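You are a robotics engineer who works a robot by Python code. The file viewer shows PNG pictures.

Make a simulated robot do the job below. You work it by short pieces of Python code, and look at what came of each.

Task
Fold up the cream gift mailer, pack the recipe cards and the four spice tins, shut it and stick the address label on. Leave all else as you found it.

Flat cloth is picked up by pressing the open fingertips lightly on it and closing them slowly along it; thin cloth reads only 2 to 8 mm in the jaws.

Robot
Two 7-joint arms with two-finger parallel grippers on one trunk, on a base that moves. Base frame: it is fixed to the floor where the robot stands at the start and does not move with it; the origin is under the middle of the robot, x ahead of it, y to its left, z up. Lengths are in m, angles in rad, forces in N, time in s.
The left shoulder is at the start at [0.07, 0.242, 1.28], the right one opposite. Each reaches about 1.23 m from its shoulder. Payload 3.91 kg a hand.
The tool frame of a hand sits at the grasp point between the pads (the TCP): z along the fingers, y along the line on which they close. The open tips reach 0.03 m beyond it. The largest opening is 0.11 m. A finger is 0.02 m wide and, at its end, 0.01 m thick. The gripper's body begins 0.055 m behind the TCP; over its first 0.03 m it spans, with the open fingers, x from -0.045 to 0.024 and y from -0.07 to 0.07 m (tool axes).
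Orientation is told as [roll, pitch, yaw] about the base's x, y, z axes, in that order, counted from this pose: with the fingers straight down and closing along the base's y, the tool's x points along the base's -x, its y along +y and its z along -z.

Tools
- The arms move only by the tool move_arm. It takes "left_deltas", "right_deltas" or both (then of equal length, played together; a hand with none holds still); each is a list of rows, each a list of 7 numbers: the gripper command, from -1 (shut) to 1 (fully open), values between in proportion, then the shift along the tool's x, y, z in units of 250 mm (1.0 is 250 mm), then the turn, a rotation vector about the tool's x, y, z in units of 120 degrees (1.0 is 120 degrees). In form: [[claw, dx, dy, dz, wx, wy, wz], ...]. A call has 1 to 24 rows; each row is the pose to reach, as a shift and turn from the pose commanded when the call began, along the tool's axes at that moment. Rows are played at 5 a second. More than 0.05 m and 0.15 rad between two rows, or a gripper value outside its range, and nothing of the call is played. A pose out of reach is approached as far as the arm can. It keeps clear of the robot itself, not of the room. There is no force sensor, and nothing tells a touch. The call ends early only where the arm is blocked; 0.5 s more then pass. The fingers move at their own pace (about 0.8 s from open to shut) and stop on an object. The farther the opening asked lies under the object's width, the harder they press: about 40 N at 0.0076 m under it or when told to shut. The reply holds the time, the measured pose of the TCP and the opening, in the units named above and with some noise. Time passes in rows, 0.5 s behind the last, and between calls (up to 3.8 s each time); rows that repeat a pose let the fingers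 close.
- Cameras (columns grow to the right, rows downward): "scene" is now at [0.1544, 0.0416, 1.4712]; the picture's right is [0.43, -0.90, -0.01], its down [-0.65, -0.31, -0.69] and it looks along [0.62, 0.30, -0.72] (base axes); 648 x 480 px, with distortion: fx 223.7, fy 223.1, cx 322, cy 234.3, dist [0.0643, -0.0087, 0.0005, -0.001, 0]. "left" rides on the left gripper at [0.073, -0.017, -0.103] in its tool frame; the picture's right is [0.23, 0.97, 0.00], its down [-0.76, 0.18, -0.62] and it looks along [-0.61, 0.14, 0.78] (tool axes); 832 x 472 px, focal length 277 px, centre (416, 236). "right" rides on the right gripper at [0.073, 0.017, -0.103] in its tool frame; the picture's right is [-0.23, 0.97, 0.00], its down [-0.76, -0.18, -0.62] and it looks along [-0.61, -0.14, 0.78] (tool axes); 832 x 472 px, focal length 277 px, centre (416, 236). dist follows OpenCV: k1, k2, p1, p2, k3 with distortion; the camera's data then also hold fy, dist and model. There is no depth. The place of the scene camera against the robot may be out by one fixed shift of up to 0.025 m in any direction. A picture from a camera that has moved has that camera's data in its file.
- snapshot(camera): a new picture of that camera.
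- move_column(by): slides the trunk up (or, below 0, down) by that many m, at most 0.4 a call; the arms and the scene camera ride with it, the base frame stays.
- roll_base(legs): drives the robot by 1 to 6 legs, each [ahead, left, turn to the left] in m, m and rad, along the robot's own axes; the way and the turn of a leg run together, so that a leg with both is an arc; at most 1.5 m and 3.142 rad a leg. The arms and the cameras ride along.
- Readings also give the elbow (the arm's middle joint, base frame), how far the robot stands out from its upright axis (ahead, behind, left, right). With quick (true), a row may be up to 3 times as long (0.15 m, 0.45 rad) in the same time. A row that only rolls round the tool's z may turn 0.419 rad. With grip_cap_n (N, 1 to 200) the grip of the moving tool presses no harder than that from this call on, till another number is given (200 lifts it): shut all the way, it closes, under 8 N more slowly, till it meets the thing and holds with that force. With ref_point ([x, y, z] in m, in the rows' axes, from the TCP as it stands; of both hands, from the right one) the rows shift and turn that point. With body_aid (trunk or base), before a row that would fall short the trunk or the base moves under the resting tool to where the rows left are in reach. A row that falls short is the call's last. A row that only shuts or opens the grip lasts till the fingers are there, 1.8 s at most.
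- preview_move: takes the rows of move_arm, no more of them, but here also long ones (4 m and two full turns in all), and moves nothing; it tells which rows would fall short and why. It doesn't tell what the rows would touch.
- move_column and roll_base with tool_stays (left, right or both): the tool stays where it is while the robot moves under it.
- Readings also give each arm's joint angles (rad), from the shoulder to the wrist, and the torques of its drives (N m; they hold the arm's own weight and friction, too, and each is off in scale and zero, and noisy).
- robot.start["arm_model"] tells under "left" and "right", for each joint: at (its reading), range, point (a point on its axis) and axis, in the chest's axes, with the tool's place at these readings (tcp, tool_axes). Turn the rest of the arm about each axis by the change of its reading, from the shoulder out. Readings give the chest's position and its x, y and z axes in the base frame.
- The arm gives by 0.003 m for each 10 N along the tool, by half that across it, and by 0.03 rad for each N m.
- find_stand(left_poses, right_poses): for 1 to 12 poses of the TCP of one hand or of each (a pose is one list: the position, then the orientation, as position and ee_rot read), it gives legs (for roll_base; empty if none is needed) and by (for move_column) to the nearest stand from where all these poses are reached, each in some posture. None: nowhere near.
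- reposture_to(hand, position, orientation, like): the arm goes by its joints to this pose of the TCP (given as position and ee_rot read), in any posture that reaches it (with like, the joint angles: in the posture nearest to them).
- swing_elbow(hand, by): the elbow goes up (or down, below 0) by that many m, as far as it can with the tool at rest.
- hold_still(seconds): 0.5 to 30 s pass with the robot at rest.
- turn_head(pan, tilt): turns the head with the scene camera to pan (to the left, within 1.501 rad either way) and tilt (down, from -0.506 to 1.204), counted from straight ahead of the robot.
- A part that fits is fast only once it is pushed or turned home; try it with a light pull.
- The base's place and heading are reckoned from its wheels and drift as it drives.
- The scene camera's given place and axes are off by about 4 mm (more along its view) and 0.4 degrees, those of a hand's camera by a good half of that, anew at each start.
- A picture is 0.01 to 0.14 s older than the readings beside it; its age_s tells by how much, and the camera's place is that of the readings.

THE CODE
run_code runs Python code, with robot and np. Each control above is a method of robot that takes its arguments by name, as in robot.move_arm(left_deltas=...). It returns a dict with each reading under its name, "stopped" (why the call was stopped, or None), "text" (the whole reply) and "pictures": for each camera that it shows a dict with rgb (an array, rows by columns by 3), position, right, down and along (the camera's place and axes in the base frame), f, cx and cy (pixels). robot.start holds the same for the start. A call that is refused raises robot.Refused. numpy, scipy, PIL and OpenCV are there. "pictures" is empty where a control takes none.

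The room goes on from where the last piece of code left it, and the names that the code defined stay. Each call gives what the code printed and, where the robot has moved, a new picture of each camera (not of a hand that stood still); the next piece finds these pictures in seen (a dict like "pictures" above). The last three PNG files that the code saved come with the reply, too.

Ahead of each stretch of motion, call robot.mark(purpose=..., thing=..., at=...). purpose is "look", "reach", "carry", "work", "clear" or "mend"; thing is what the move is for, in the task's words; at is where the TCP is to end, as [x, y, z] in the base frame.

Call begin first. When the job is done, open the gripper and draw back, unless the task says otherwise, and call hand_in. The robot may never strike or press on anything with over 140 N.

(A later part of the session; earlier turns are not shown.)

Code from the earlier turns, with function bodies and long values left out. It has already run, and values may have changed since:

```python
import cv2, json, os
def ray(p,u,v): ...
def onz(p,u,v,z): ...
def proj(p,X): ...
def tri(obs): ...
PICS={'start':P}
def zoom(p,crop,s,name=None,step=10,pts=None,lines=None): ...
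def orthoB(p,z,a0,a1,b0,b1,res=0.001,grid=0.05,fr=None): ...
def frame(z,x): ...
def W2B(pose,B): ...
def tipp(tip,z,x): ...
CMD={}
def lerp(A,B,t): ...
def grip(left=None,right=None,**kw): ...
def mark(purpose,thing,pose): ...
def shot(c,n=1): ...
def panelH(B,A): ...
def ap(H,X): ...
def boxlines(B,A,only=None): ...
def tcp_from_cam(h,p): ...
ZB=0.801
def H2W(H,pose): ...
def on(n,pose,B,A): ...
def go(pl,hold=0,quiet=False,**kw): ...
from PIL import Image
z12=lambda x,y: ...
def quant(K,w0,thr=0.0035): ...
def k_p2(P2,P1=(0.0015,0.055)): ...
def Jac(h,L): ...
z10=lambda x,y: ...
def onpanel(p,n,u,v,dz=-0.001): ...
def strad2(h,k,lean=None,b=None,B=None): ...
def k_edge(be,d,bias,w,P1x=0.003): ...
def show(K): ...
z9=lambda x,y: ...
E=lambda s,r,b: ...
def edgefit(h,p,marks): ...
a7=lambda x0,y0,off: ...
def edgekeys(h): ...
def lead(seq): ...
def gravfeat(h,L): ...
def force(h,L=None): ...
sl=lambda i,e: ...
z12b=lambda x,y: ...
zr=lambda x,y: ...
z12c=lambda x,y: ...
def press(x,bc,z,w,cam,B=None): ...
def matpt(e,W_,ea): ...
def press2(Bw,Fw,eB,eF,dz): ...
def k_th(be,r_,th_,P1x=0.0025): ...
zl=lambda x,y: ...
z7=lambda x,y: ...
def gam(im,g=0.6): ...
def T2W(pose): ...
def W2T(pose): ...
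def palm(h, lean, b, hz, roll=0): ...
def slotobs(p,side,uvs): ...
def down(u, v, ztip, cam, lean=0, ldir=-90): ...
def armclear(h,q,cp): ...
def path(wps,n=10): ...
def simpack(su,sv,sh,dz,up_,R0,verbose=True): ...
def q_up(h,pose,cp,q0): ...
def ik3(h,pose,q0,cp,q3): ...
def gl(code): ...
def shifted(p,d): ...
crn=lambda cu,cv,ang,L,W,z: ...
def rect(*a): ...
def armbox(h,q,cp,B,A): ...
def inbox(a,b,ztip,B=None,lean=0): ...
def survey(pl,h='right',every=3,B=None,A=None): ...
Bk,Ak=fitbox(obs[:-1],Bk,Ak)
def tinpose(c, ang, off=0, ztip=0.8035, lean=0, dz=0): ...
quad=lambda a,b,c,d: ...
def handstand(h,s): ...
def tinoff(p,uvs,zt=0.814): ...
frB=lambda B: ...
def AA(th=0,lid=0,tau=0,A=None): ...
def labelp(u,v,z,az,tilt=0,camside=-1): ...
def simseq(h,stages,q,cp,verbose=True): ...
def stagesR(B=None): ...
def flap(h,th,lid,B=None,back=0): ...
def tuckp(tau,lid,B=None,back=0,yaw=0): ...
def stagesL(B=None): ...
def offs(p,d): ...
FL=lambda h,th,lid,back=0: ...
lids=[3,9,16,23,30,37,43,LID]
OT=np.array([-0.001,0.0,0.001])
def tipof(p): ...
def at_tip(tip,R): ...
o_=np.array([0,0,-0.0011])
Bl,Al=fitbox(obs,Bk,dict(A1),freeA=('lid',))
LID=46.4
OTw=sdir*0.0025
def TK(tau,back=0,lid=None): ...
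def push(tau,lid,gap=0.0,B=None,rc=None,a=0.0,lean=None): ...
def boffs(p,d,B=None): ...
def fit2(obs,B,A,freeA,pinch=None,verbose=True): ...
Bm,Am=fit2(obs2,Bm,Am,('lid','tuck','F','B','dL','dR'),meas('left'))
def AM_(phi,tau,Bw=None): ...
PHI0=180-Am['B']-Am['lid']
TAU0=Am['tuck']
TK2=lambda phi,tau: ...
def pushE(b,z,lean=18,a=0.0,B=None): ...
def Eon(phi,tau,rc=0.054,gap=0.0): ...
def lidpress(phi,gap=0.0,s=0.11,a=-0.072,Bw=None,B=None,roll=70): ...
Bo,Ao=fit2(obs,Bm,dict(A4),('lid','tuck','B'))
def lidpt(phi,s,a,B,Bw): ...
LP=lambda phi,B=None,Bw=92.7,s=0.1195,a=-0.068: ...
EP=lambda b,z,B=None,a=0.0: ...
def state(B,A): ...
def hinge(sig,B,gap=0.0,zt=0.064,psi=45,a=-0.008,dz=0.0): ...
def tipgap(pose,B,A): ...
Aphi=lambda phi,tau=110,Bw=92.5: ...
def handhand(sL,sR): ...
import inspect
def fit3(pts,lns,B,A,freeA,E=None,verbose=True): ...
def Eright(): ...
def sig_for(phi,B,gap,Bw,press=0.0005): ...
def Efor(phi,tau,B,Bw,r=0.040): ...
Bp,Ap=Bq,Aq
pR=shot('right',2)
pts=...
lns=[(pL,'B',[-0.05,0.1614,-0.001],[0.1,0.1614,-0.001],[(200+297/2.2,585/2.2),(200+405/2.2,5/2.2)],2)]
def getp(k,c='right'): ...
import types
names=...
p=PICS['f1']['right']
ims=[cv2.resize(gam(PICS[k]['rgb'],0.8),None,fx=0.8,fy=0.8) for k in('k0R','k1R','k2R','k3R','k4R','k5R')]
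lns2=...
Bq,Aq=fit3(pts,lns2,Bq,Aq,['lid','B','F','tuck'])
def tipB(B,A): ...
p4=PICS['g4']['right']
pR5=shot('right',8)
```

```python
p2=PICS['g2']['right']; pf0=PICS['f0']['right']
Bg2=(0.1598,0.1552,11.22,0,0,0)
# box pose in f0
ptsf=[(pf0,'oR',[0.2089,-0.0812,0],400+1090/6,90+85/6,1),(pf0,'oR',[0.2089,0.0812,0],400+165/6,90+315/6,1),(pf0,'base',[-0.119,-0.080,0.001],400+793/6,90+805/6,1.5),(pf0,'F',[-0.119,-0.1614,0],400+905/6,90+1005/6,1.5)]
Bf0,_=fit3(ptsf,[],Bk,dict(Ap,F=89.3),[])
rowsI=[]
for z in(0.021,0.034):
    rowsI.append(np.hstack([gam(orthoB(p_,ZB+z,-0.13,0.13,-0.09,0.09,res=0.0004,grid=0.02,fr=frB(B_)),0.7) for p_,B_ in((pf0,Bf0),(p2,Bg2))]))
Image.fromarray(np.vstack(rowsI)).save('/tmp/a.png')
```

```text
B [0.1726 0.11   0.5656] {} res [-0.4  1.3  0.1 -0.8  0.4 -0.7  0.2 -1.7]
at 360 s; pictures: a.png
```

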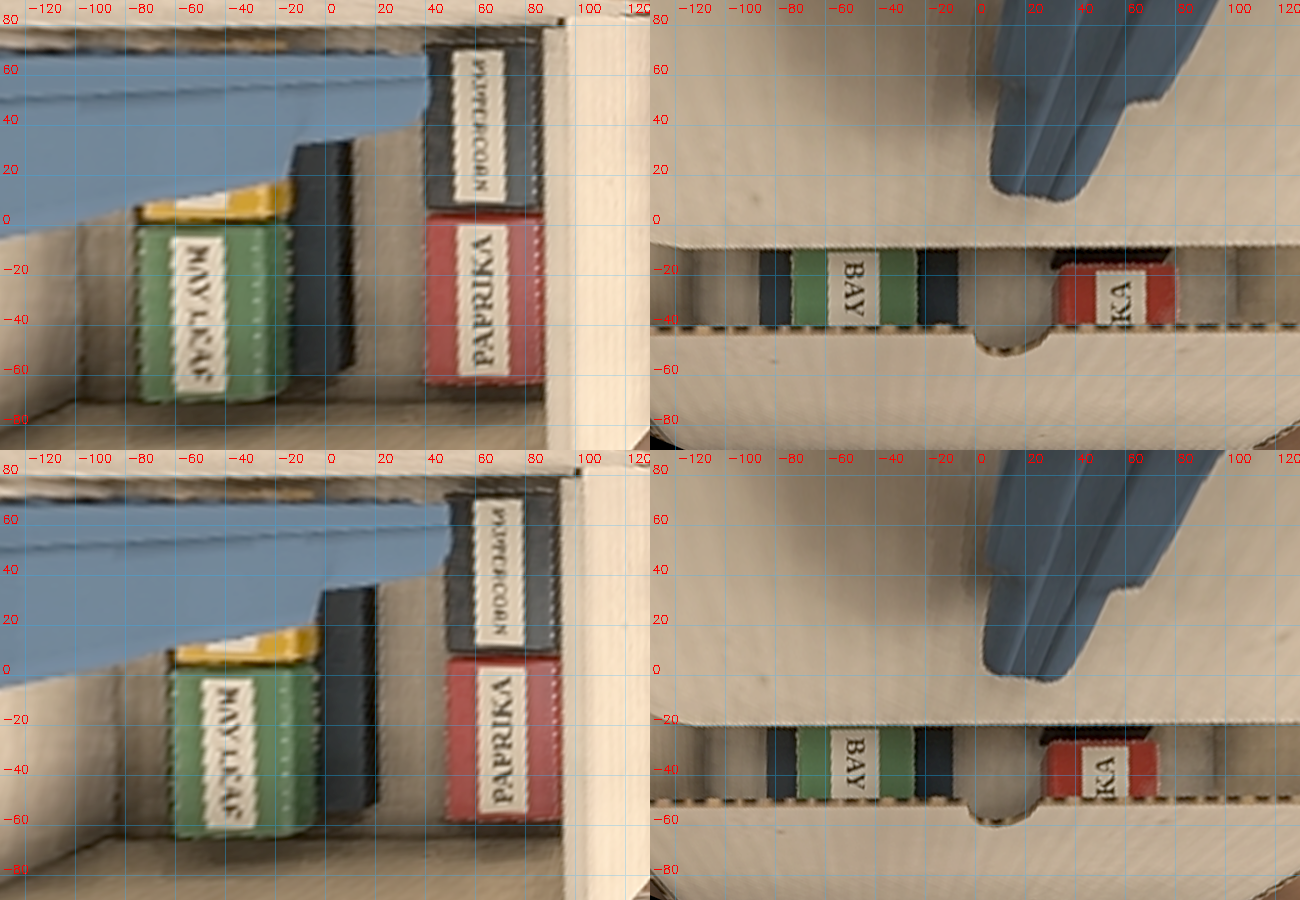

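```python
def sc(p,crop=(150,140,370,310),s=2.0): return zoom(dict(rgb=gam(p['rgb'],0.8)),crop,s,step=0)
ks=['f2','f3','f4','f5','f6','f7']
ims=[sc(PICS[k]['scene']) for k in ks]; Image.fromarray(np.vstack([np.hstack(ims[:3]),np.hstack(ims[3:])])).save('/tmp/a.png')
for c_,nm in(('right','b'),('left','c')):
    ims=[cv2.resize(gam(PICS[k][c_]['rgb'],0.7),None,fx=0.8,fy=0.8) for k in ks]
    Image.fromarray(np.vstack([np.hstack(ims[i:i+2]) for i in(0,2,4)])).save('/tmp/%s.png'%nm)
```

```text
at 360 s; pictures: a.png, b.png, c.png
```

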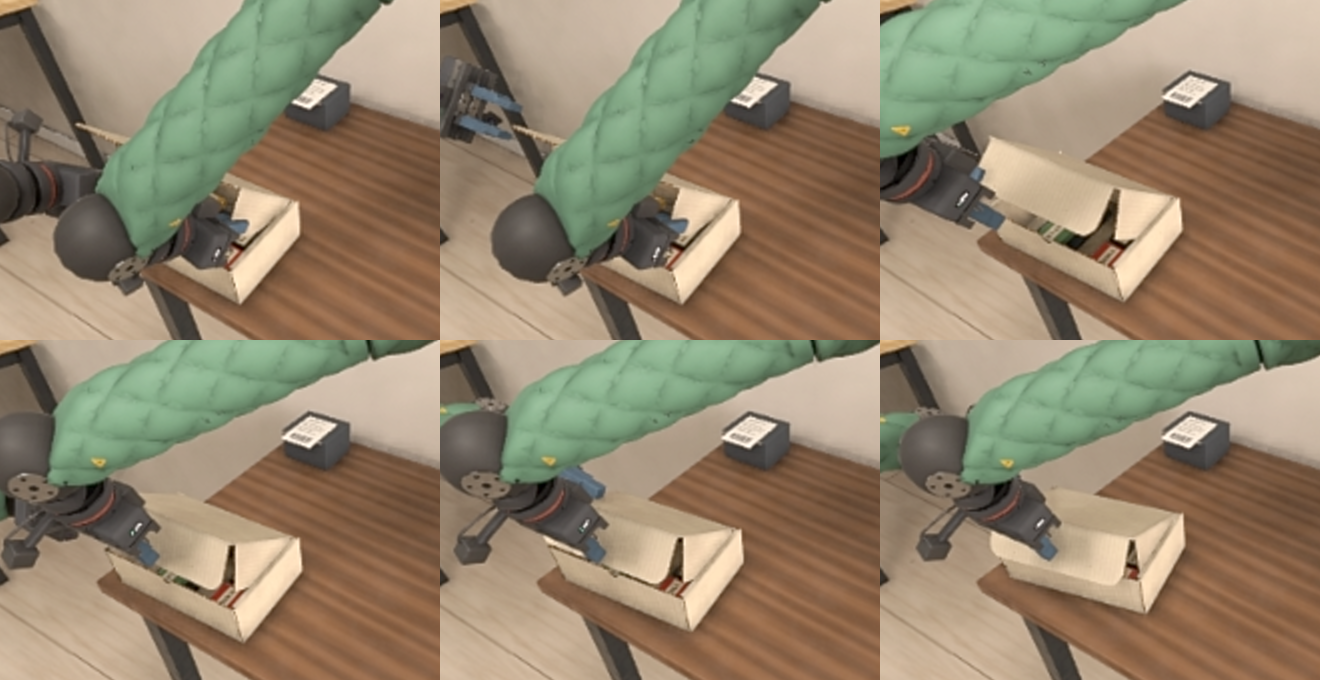

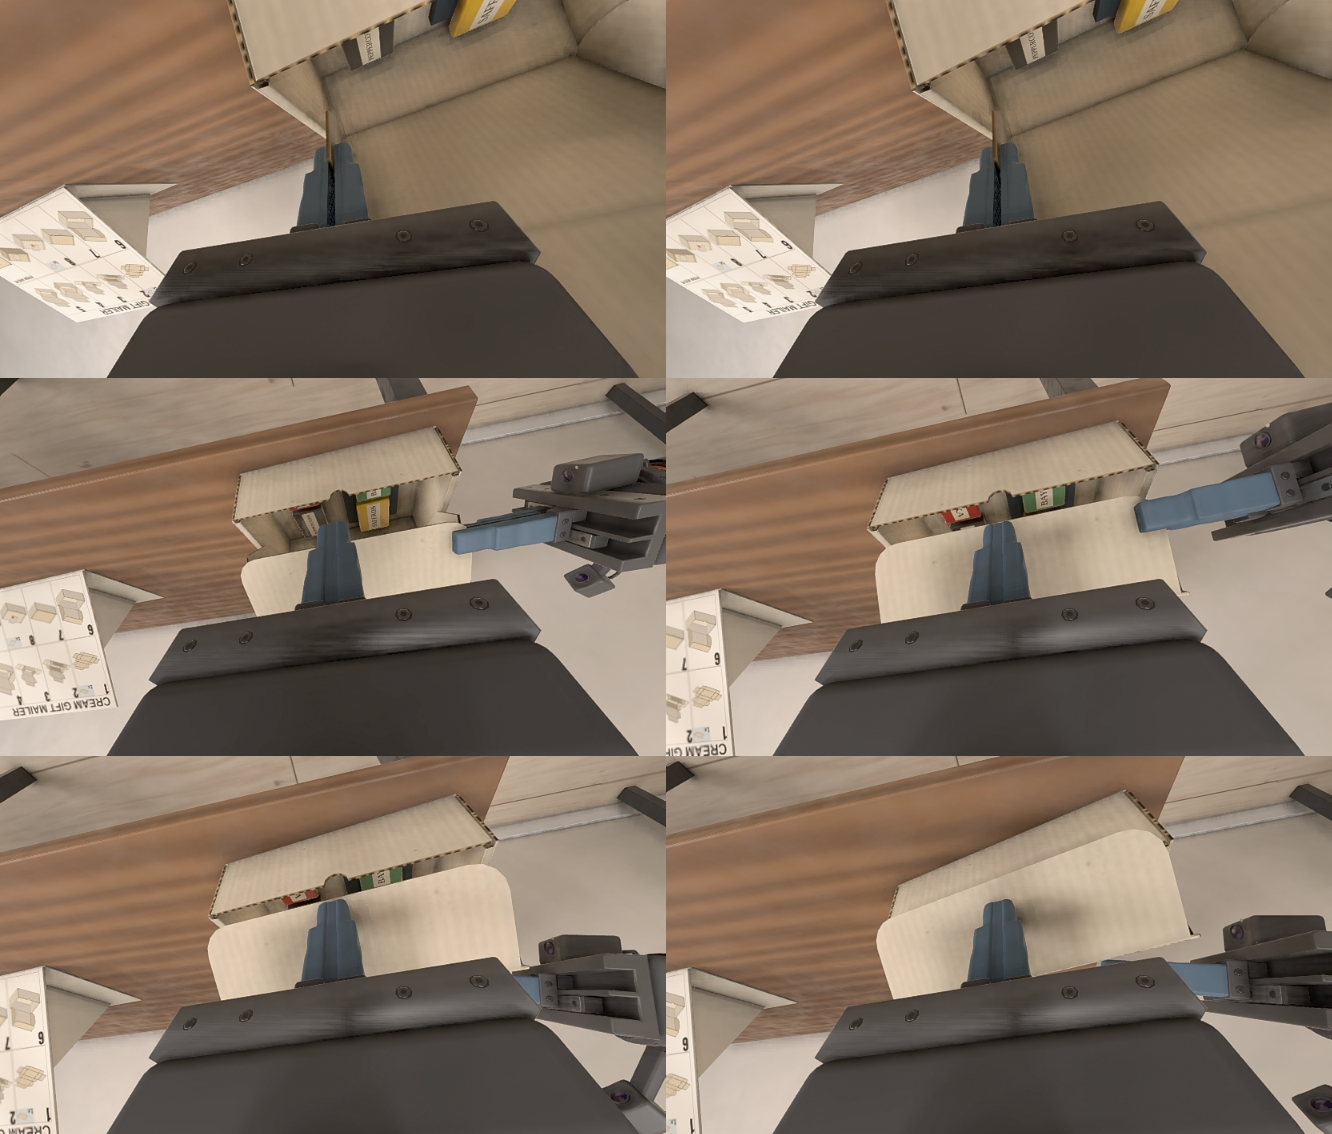

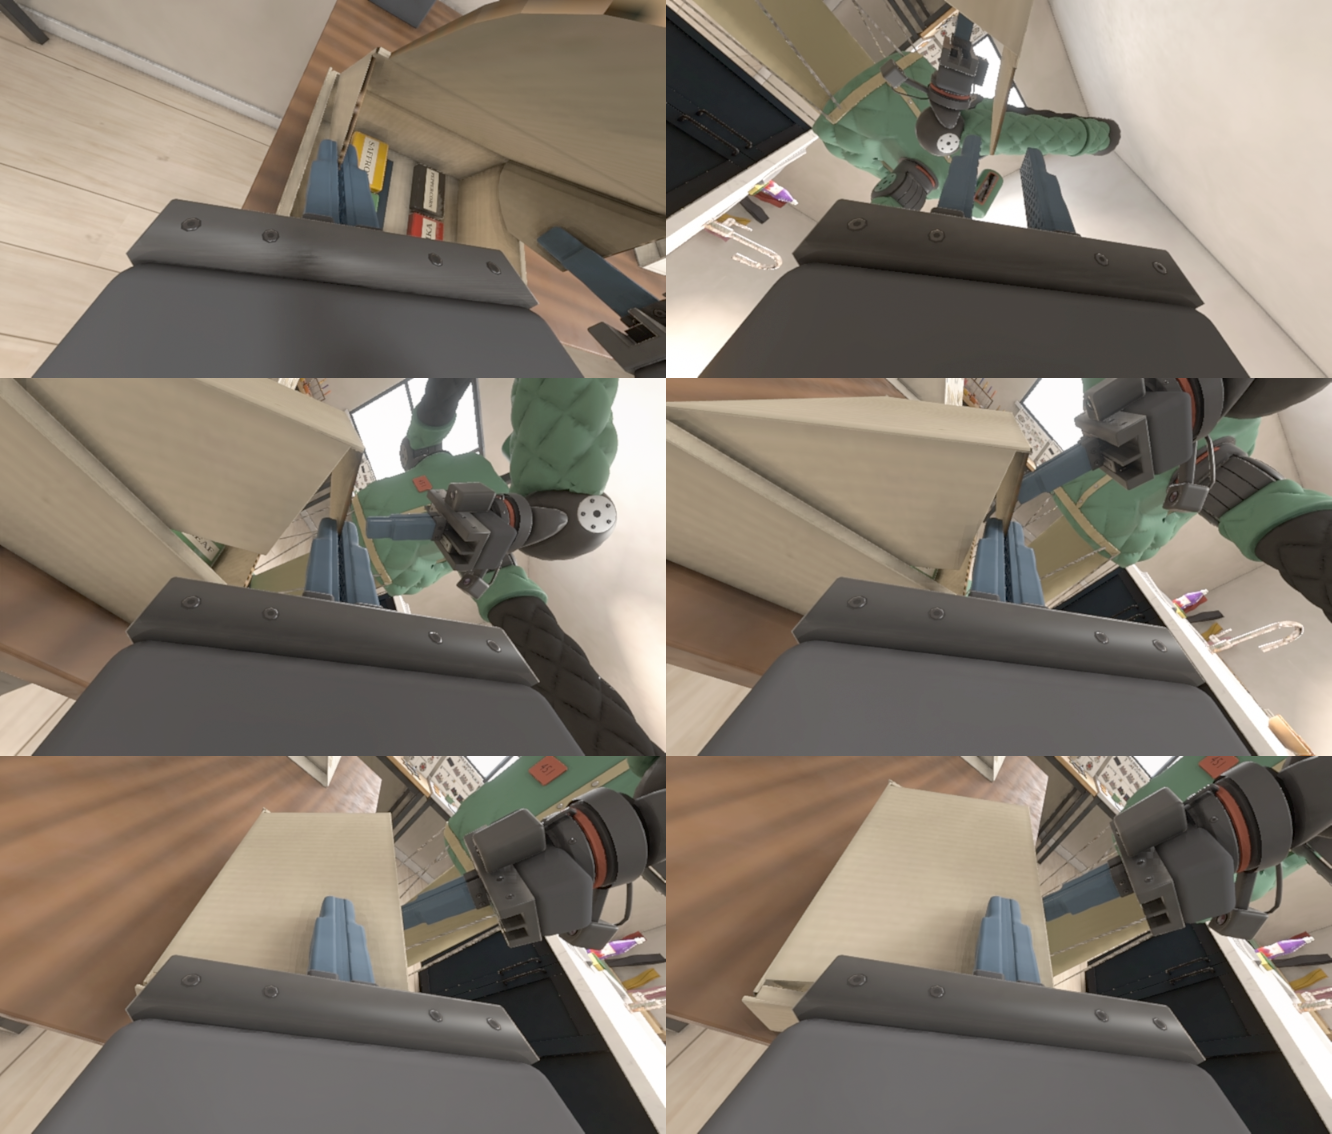

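```python
z=0.019
ims=[gam(orthoB(PICS[k]['right'],ZB+z,-0.13,0.13,-0.05,0.10,res=0.0004,grid=0.02,fr=frB(B_)),0.6) for k,B_ in(('f4',Bm),('f5',Bm),('f6',Bo),('g2',Bg2))]
ims+=[gam(orthoB(p_,ZB+z,-0.13,0.13,-0.05,0.10,res=0.0004,grid=0.02,fr=frB(B_)),0.6) for p_,B_ in((PICS['f2']['left'],Bl),(PICS['k9R'],Bk))]
Image.fromarray(np.vstack([np.hstack(ims[i:i+2]) for i in(0,2,4)])).save('/tmp/a.png')
p=PICS['k5R']; zoom(dict(rgb=gam(p['rgb'],0.7)),(320,100,520,290),5,'/tmp/b.png')
```

```text
at 360 s; pictures: a.png, b.png
```

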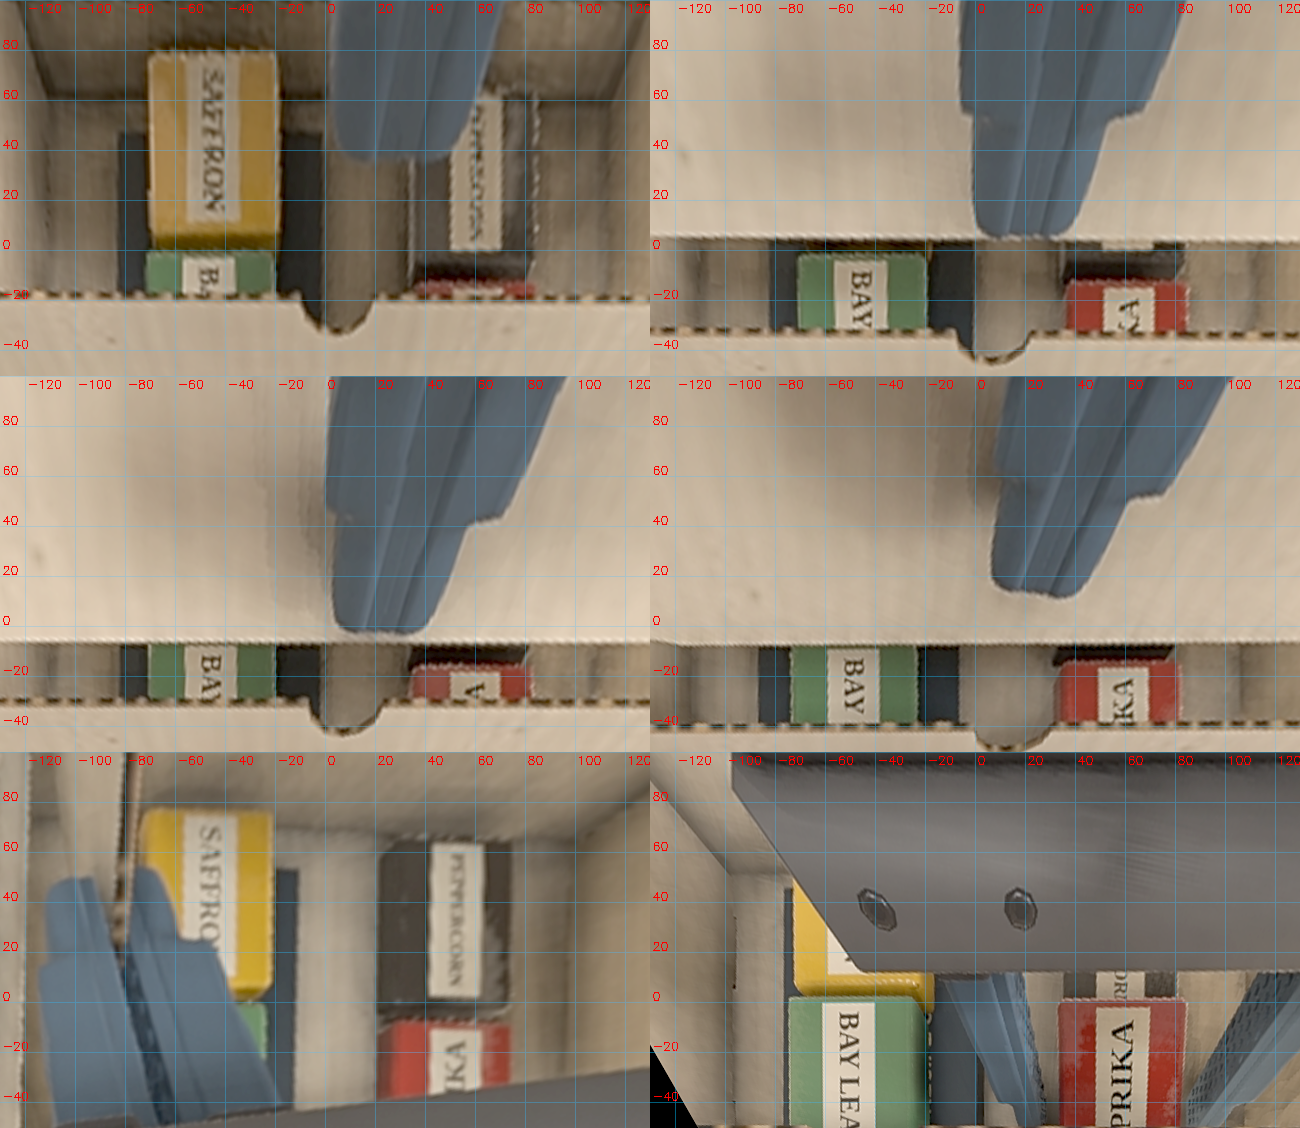

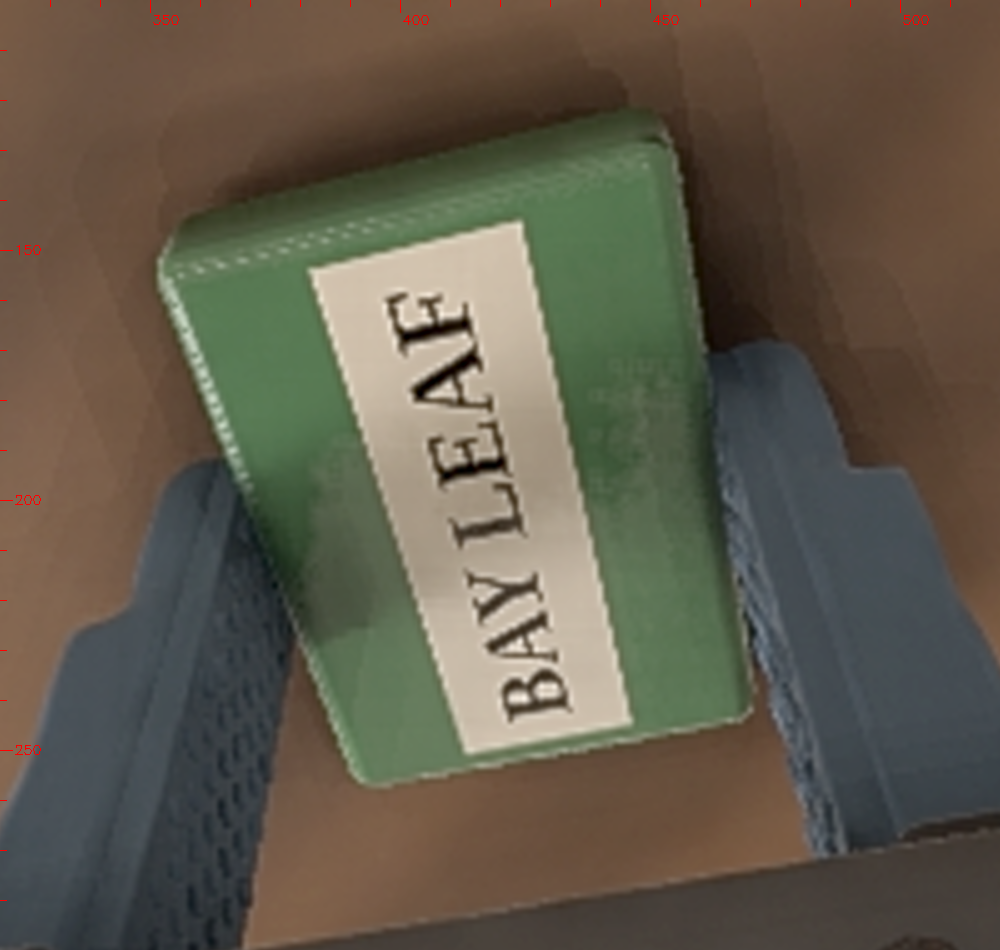

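```python
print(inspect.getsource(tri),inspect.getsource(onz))
zoom(dict(rgb=gam(PICS['k4R']['rgb'],0.7)),(340,85,460,205),7,'/tmp/a.png')
a_=zoom(dict(rgb=gam(PICS['f2']['left']['rgb'],0.6)),(420,140,620,310),5)
zoom(dict(rgb=gam(PICS['f2']['left']['rgb'],0.6)),(420,140,620,310),6,'/tmp/b.png')
zoom(dict(rgb=gam(PICS['f4']['right']['rgb'],0.6)),(330,120,560,240),5.5,'/tmp/c.png')
```

```text
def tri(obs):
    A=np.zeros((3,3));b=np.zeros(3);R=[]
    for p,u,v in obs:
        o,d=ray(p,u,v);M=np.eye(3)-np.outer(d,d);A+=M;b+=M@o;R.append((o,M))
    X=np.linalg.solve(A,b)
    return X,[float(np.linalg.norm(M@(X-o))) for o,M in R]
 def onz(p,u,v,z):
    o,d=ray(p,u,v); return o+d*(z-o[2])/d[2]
at 360 s; pictures: a.png, b.png, c.png
```

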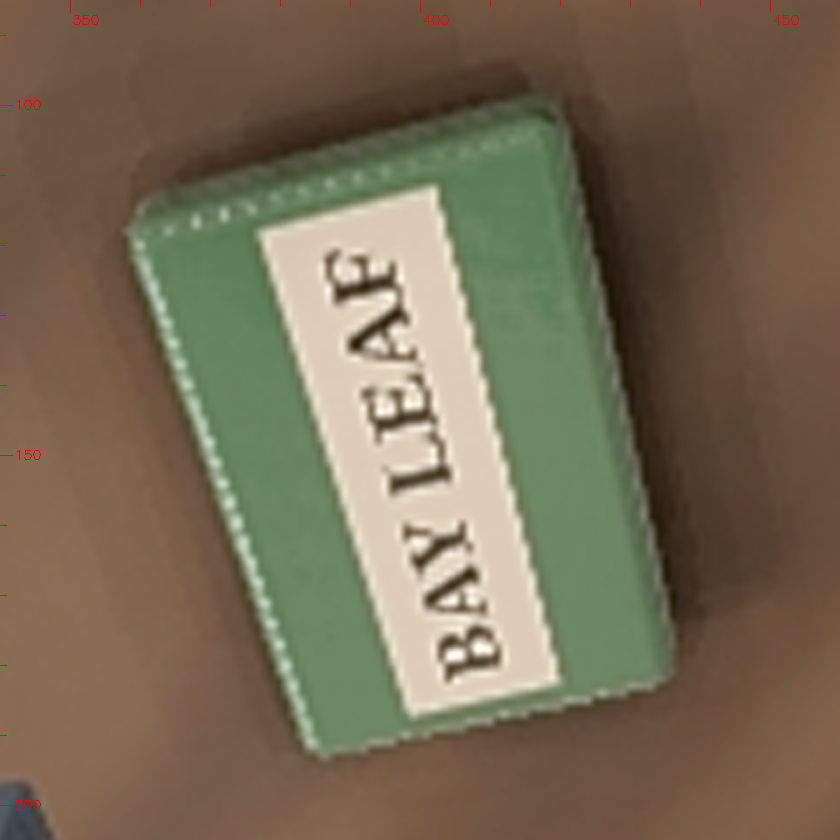

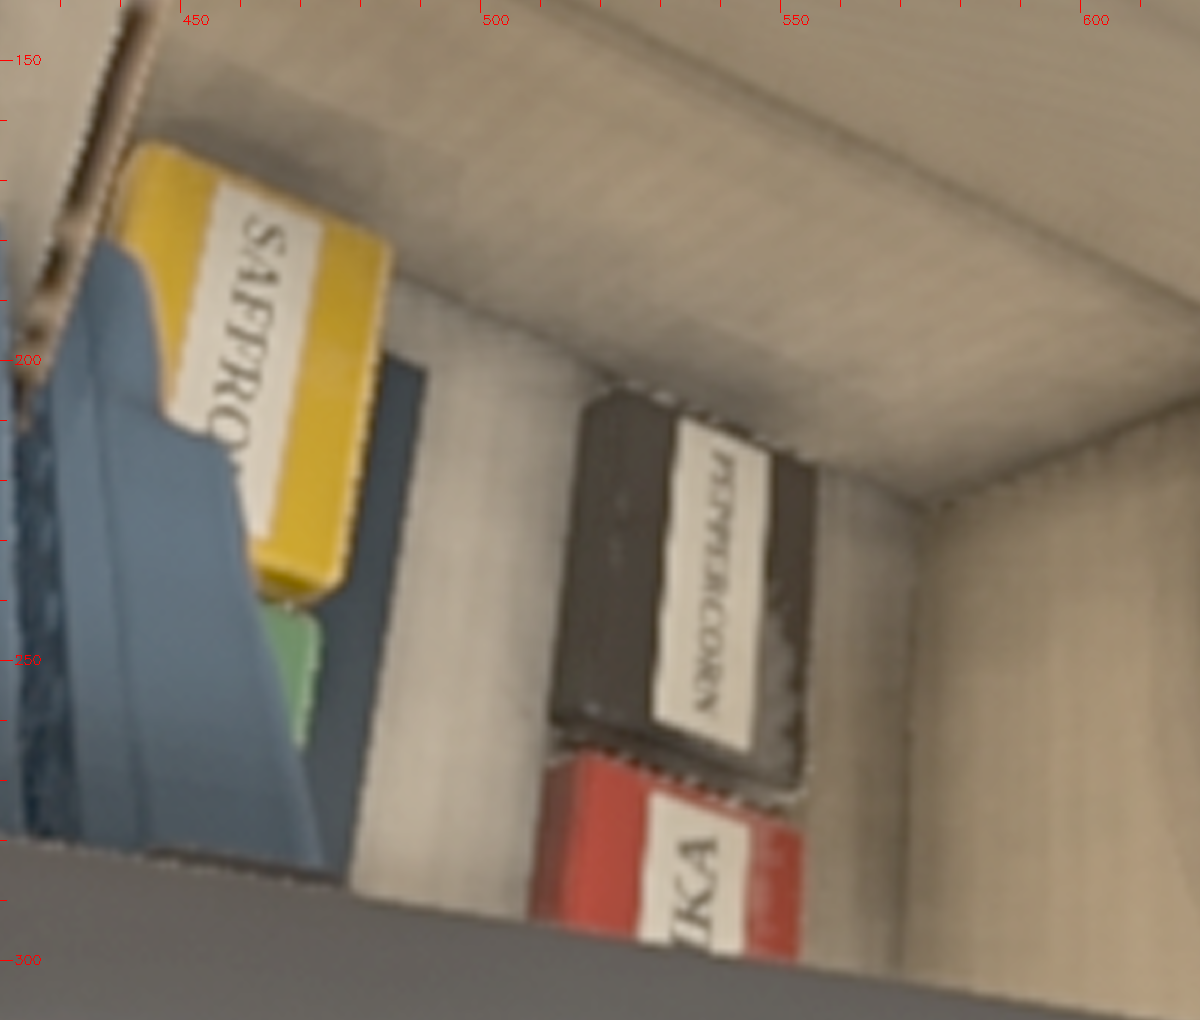

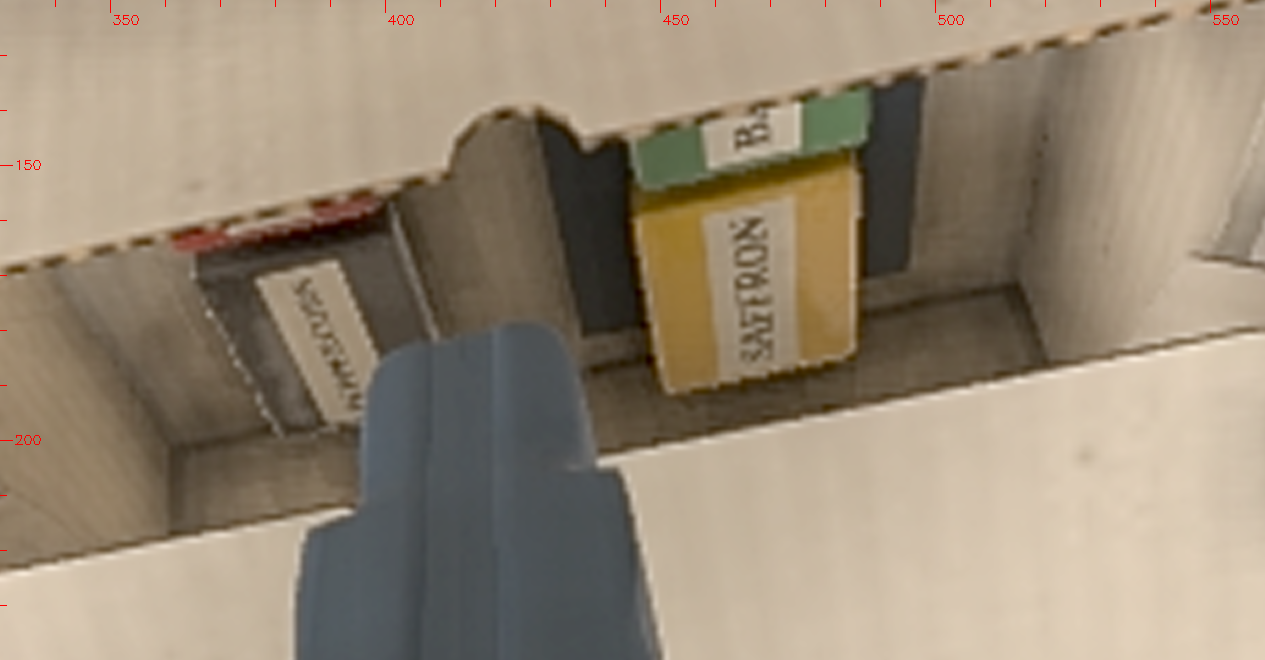

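```python
k4,k5=PICS['k4R'],PICS['k5R']
c4=[(258,232),(436,186),(561,682),(411,718)]; c5=[(308,270),(523,222),(632,722),(467,753)]
X=[tri([(k4,340+a[0]/7,85+a[1]/7),(k5,320+b[0]/5,100+b[1]/5)]) for a,b in zip(c4,c5)]
print('bay label corners z',[round(x[0][2],4) for x in X],'size',np.linalg.norm(X[0][0]-X[1][0]),np.linalg.norm(X[1][0]-X[2][0]),[np.round(x[1],4) for x in X])
pl2=PICS['f2']['left']; pf4=PICS['f4']['right']
def rayB(p,B,u,v):
    o,d=ray(p,u,v); ob=W2B((o,np.eye(3)),B)[0]; return ob,W2B((o+d,np.eye(3)),B)[0]-ob
def onzB(p,B,u,v,z):
    o,d=rayB(p,B,u,v); return o+d*(z-o[2])/d[2]
L2=lambda x,y:(420+x/6,140+y/6); F4=lambda x,y:(330+x/5.5,120+y/5.5); F0=lambda x,y:(400+x/6,90+y/6)
print('floor corners',np.round(onzB(pl2,Bl,*L2(925,508),0.001),4),np.round(onzB(pf4,Bm,*F4(168,447),0.001),4),np.round(onzB(pf4,Bm,*F4(1018,285),0.001),4),np.round(onzB(pf0,Bf0,*F0(793,805),0.001),4),np.round(onzB(pf0,Bf0,*F0(860,190),0.001),4))
for z in(0.010,0.014,0.018,0.022):
    print('z',z)
    for nm,obs in(('pep BR',[(pl2,Bl,L2(772,452)),(pf4,Bm,F4(328,423)),(pf0,Bf0,F0(236,400))]),('pep FR',[(pl2,Bl,L2(752,753)),(pf4,Bm,F4(256,278)),(pf0,Bf0,F0(496,337))]),('pap BL',[(pl2,Bl,L2(651,792)),(pf0,Bf0,F0(540,403))]),('pap FL',[(pf0,Bf0,F0(802,340))])):
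        print('  ',nm,[np.round(onzB(p_,B_,*uv,z)[:2]*1000,1).tolist() for p_,B_,uv in obs])
```

```text
bay label corners z [np.float64(0.8135), np.float64(0.8147), np.float64(0.8135), np.float64(0.8127)] size 0.020204087679971207 0.06069165788269087 [array([0.0001, 0.0001]), array([0.0001, 0.0001]), array([0.0001, 0.0001]), array([0.0001, 0.0001])]
floor corners [0.1186 0.0777 0.001 ] [0.1235 0.0819 0.001 ] [-0.1188  0.0872  0.001 ] [-0.1216 -0.0791  0.001 ] [ 0.0762 -0.0788  0.001 ]
z 0.01
   pep BR [[71.6, 70.3], [73.3, 73.7], [64.7, 69.2]]
   pep FR [[70.1, 6.4], [72.8, 10.3], [65.6, 6.9]]
   pap BL [[49.0, -7.3], [45.5, -2.8]]
   pap FL [[46.6, -65.0]]
z 0.014
   pep BR [[68.2, 67.3], [71.9, 68.2], [67.0, 69.3]]
   pep FR [[66.7, 4.6], [71.4, 5.8], [67.9, 7.7]]
   pap BL [[45.9, -8.9], [48.0, -1.9]]
   pap FL [[49.2, -63.4]]
z 0.018
   pep BR [[64.7, 64.4], [70.6, 62.8], [69.3, 69.4]]
   pep FR [[63.3, 2.7], [70.1, 1.4], [70.2, 8.6]]
   pap BL [[42.8, -10.6], [50.6, -1.0]]
   pap FL [[51.7, -61.8]]
z 0.022
   pep BR [[61.2, 61.5], [69.2, 57.3], [71.7, 69.5]]
   pep FR [[59.8, 0.8], [68.7, -3.1], [72.5, 9.4]]
   pap BL [[39.8, -12.2], [53.1, -0.0]]
   pap FL [[54.2, -60.2]]
at 360 s; pictures: none, as the robot has not moved
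```

```python
PICS['g5']['right8']=pR5
U1=EP(-0.055,0.107,Bp)
mark('mend','mailer lid',U1)
r=go({'right':[(*lerp(CMD['right'],U1,0.6)[:2],0.0),(*U1,0.0)]})
print(force('left'),force('right')); print('E',np.round(W2B((Eright(),np.eye(3)),Bp)[0],4))
ps=shot('scene',3); pL=shot('left',2); pR=shot('right',6); PICS['g6']=dict(scene=ps,left=pL,right=pR)
zoom(dict(rgb=gam(pR['rgb'],0.7)),(560,0,720,130),7,'/tmp/a.png')
zoom(dict(rgb=gam(pR['rgb'],0.7)),(200,130,340,260),7,'/tmp/b.png')
zoom(pL,(200,0,700,330),2.2,'/tmp/c.png',lines=boxlines(Bq,Aq,['lid','B']))
```

```text
left tcp(table) [0.1267 0.1992 0.9028] err mm [-1.3 -0.6 -0.4] deg [-0.2 -0.  -0. ] grip 0.0896 q [ 1.53  0.82 -1.83  1.51 -0.73  1.31 -1.33] tau [48.43, 1.76, 25.97, 4.11, 1.46, 0.3, -0.27] elbow [-0.05 -0.27  1.19]
right tcp(table) [0.172  0.0815 0.9333] err mm [ 0.9 -2.3 -0.6] deg [0.3 0.2 0.2] grip 0.0 q [ 1.76 -0.02 -1.93  1.7  -1.7   1.37 -0.91] tau [49.47, 4.11, 18.68, -2.64, -0.16, 0.23, -0.19] elbow [0.58 0.25 1.3 ]
clock 361.1 chest z 1.2113
[-1.3  0.2  0.2] [-1.3  0.1 -3.2]
E [ 0.0004 -0.0573  0.1065]
at 361 s; pictures: scene, right, a.png, b.png, c.png
```

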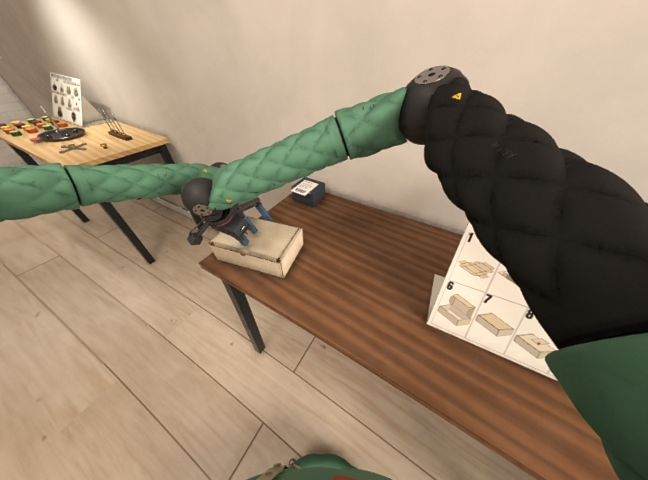

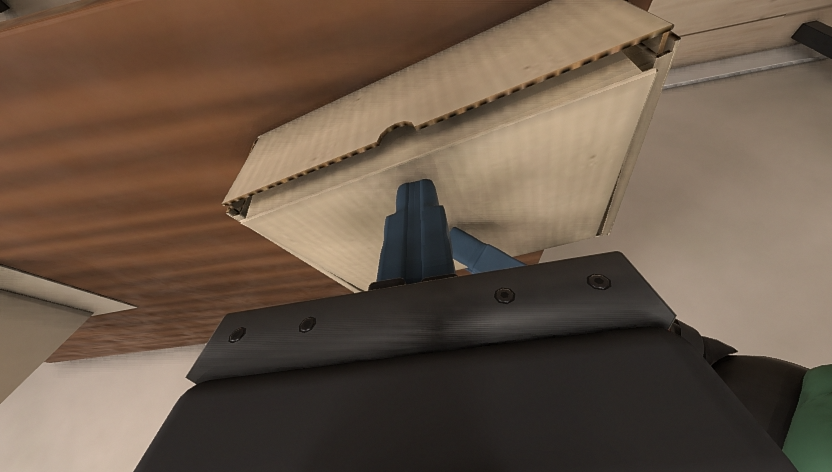

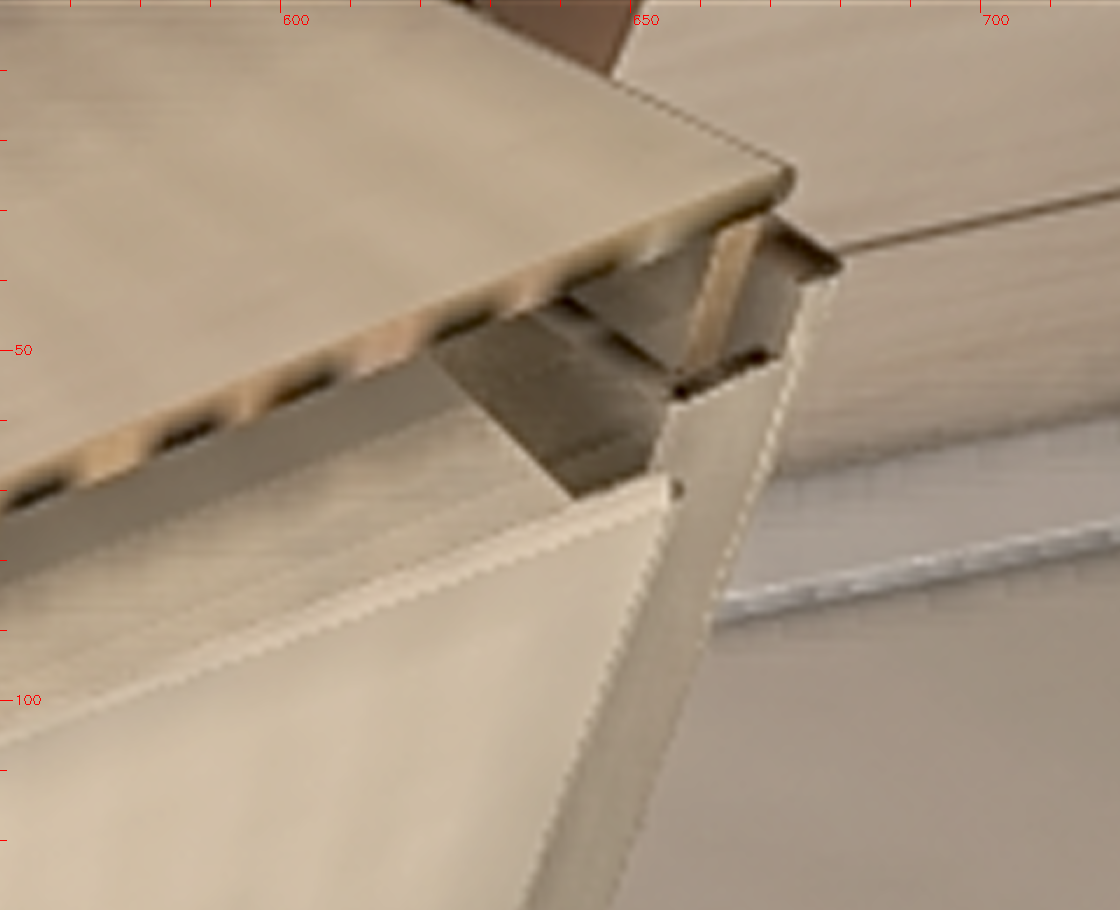

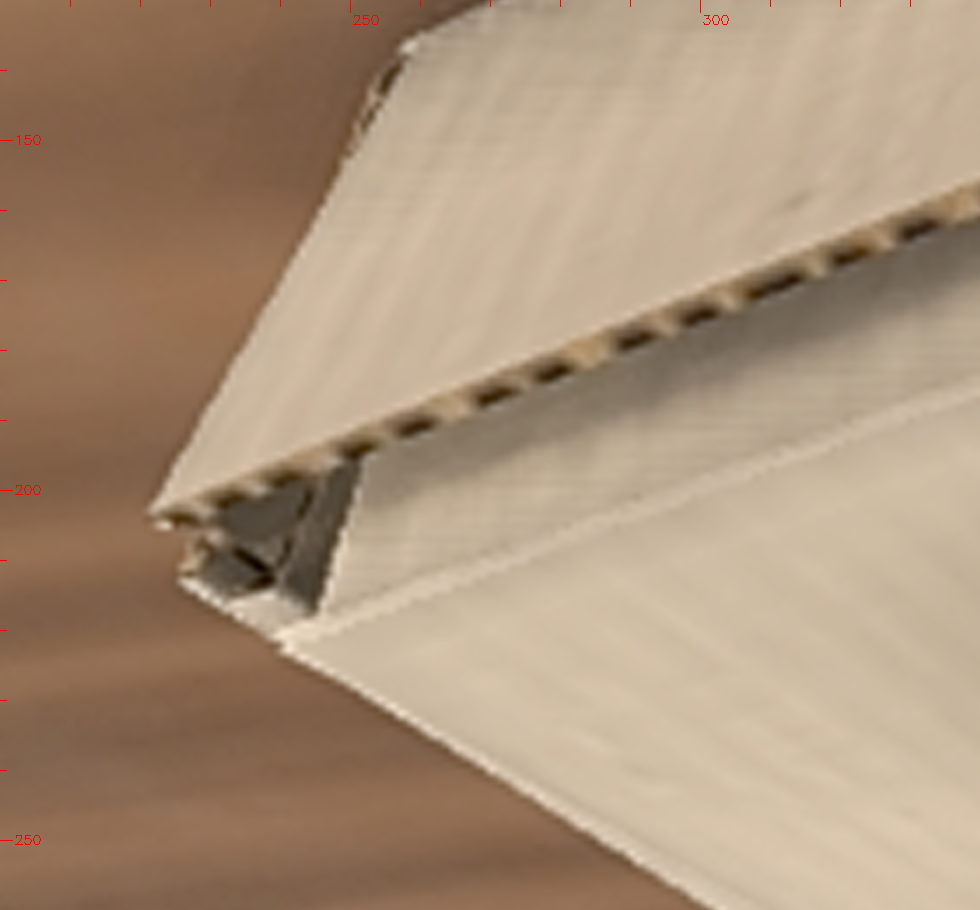

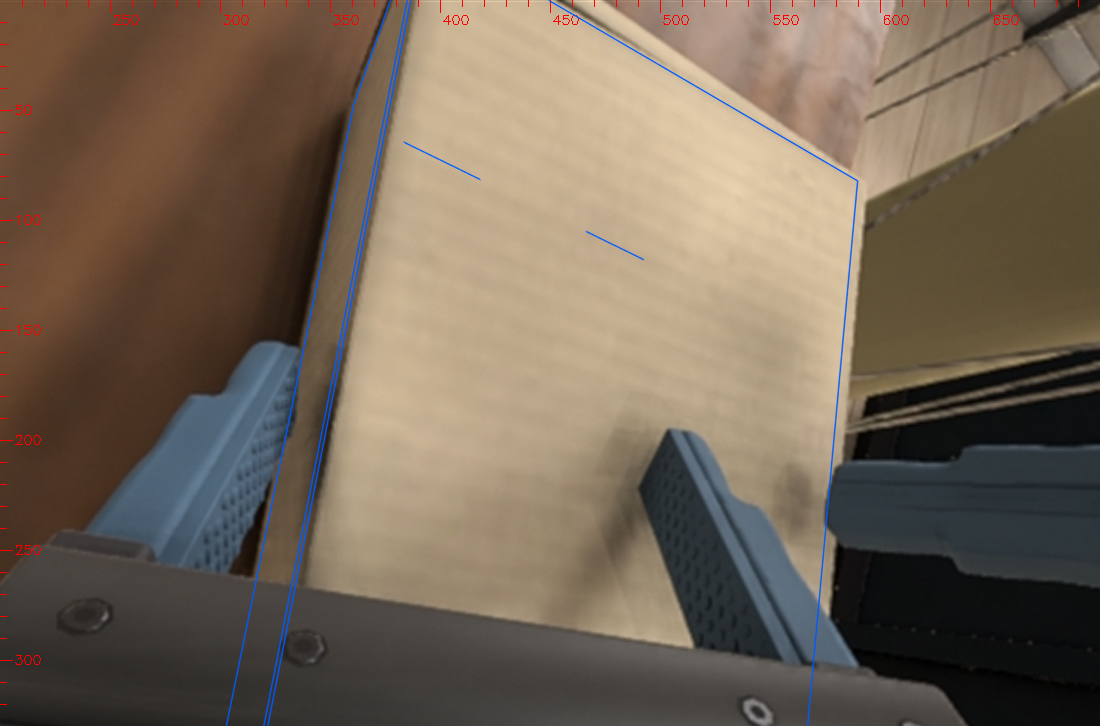

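```python
def edge_pts(p,P0,P1,n=14,w=3.0,sgn=0):
    from scipy.ndimage import map_coordinates as mc
    g=p['rgb'].astype(float).mean(2); P0=np.array(P0,float);P1=np.array(P1,float); d=(P1-P0)/np.linalg.norm(P1-P0); nn=np.array([-d[1],d[0]]); out=[]
    s=np.arange(-w,w+1e-6,0.1)
    for t in np.linspace(0.12,0.88,n):
        c0=P0+(P1-P0)*t; prof=np.mean([mc(g,[(c0+d*k)[1]+s*nn[1],(c0+d*k)[0]+s*nn[0]],order=3) for k in(-1,0,1)],0); gr=np.gradient(prof); gr=abs(gr) if sgn==0 else gr*sgn
        k=gr.argmax(); lo,hi=max(0,k-8),min(len(s),k+9); wv=np.clip(gr[lo:hi]-0.4*gr[k],0,None); out.append(c0+nn*(s[lo:hi]*wv).sum()/wv.sum())
    return np.array(out)
def ang_of(P):
    c0=P.mean(0); v=np.linalg.svd(P-c0)[2][0]; v=v*np.sign(v@(P[-1]-P[0])); return np.degrees(np.arctan2(v[1],v[0]))
ZA=lambda x,y:(560+x/7,y/7); ZBb=lambda x,y:(200+x/7,130+y/7)
cases={'g4':(PICS['g4']['right'],ZA(592,548),ZA(430,383),ZBb(330,645),ZBb(383,470),7.5,91.5),
       'g5':(PICS['g5']['right8'],ZA(655,562),ZA(515,425),ZBb(312,682),ZBb(350,540),3.5,89.5),
       'g6':(PICS['g6']['right'],ZA(577,497),ZA(430,345),ZBb(315,612),ZBb(362,455),3.7,89.5)}
for k,(p,a0_,a1_,b0_,b1_,ph,bw) in cases.items():
    seen_a=[ang_of(edge_pts(p,a0_,a1_,w=2)),ang_of(edge_pts(p,b0_,b1_,w=2))]
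    res=[]
    for i,(sx,P0) in enumerate(((-1,a0_),(1,b0_))):
        # direction of the edge from the camera rays alone: it lies in a plane a=const
        P=edge_pts(p,*((a0_,a1_) if i==0 else (b0_,b1_)),w=2); X=[]
        for uv in P:
            o,d=rayB(p,Bq,*uv); X.append(o+d*(sx*0.1129-o[0])/d[0])
        X=np.array(X); sl=np.polyfit(X[:,2],X[:,1],1); res.append((round(np.degrees(np.arctan(-sl[0])),1),np.round(X[0],4).tolist()))
    print(k,np.round(seen_a,1),'tip inward tilt deg (left,right)',res)
    # same for the outer side wall front edge as a vertical reference
print('ref',)
p=PICS['g4']['right']; P=edge_pts(p,ZA(520,45),ZA(765,228),w=2); X=np.array([(lambda o,d:o+d*(-0.128-o[0])/d[0])(*rayB(p,Bq,*uv)) for uv in P]); print(np.degrees(np.arctan(-np.polyfit(X[:,2],X[:,1],1)[0])),np.round(X[-1],4))
```

```text
g4 [-134.5  -73.4] tip inward tilt deg (left,right) [(np.float64(-1.2), [-0.1129, -0.0739, 0.0926]), (np.float64(-1.6), [0.1129, -0.0763, 0.0962])]
g5 [-135.2  -73.6] tip inward tilt deg (left,right) [(np.float64(-1.4), [-0.1129, -0.0761, 0.085]), (np.float64(-1.8), [0.1129, -0.0764, 0.0857])]
g6 [-135.1  -72.7] tip inward tilt deg (left,right) [(np.float64(-1.1), [-0.1129, -0.0778, 0.0862]), (np.float64(-1.2), [0.1129, -0.0772, 0.0862])]
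ref
0.10112699367480005 [-0.128  -0.0802  0.0762]
at 361 s; pictures: none, as the robot has not moved
```

```python
for n in('Al','Am','Ao'):
    A_=globals()[n]; print(n,{k:round(float(A_[k]),1) for k in('B','lid','tuck','dL','dR','F')},'phi',round(180-A_['B']-A_['lid'],1))
print('LID',LID,'lids',lids,'PHI0',PHI0,'TAU0',TAU0)
print('OT',np.round(OT[0],4),np.round(OT[1],3)); 
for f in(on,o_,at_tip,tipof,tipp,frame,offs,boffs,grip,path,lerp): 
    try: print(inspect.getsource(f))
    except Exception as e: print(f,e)
for k in('f2','f3','f4','f5'): 
    t=tcp_from_cam(PICS[k]['left'],'left') if 'h' in inspect.signature(tcp_from_cam).parameters or len(inspect.signature(tcp_from_cam).parameters)>1 else None
    if t is not None:
        tb=W2B(t,Bm); print(k,np.round(tb[0]+0.03*tb[1][:,2],4),np.round(tb[1].T,2).tolist())
```

```text
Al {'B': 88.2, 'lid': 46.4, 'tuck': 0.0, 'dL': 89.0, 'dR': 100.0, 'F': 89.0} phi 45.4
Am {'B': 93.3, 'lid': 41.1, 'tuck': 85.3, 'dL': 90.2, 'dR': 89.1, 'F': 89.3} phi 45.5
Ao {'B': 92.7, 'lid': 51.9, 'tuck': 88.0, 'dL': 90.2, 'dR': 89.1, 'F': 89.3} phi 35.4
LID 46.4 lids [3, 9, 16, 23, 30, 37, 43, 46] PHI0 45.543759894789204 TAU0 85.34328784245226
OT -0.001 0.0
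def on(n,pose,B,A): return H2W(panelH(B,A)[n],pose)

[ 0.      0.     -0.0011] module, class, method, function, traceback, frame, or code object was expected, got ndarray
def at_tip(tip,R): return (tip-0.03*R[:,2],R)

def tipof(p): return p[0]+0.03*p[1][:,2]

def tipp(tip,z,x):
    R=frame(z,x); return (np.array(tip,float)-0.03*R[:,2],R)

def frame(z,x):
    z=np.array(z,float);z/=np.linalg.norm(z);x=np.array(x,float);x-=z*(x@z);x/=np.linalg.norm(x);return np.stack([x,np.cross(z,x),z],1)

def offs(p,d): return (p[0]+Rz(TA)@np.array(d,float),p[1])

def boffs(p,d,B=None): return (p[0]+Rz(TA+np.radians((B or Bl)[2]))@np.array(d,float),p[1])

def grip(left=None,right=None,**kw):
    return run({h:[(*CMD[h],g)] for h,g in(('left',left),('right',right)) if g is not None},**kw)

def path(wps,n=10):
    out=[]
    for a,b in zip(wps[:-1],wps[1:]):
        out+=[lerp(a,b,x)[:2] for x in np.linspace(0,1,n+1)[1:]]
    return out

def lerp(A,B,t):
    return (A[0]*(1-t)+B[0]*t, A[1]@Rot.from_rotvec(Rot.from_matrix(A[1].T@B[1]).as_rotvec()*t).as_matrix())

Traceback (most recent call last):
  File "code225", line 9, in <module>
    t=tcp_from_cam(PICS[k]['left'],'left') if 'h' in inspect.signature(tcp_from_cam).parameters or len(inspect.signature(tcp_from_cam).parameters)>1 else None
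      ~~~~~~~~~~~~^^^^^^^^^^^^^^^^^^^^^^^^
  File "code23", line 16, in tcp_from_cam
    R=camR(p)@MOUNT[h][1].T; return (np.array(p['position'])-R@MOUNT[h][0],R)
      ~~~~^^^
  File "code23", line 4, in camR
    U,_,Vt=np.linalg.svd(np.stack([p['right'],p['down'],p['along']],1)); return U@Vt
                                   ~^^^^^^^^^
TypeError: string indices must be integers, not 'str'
at 361 s; pictures: none, as the robot has not moved
```

```python
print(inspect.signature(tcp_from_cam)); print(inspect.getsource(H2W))
for k in('f4','f5'):
    t=tcp_from_cam('left',PICS[k]['left']); tb=W2B(t,Bm); print(k,np.round(tb[0]+0.03*tb[1][:,2],4),np.round(tb[1].T,2).tolist())
t=tcp_from_cam('left',PICS['f4']['left']); Hi_=np.linalg.inv(panelH(Bm,Am)['tuck'])
print('tip on tuck',np.round(ap(Hi_,tipof(t)),4),'axes',np.round((Hi_[:3,:3]@t[1]).T,2).tolist())
print(type(OT),OT if not isinstance(OT,np.ndarray) else np.round(OT,4)); print('OTw',OTw)
print(np.round(W2B(CMD['left'],Bq)[1].T,2).tolist(),np.round(W2B(CMD['right'],Bq)[1].T,3).tolist())
```

```text
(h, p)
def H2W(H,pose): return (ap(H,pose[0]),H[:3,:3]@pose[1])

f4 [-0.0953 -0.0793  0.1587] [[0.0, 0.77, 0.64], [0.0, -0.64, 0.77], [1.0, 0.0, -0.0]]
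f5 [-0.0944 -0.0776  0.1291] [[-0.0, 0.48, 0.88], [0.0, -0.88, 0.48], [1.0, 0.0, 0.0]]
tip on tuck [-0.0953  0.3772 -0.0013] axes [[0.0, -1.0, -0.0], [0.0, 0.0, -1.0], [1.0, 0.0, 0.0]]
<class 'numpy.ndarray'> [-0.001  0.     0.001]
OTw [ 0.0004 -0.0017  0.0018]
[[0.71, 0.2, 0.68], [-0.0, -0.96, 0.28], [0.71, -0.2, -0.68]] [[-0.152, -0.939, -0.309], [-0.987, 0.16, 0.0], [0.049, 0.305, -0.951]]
at 361 s; pictures: none, as the robot has not moved
```

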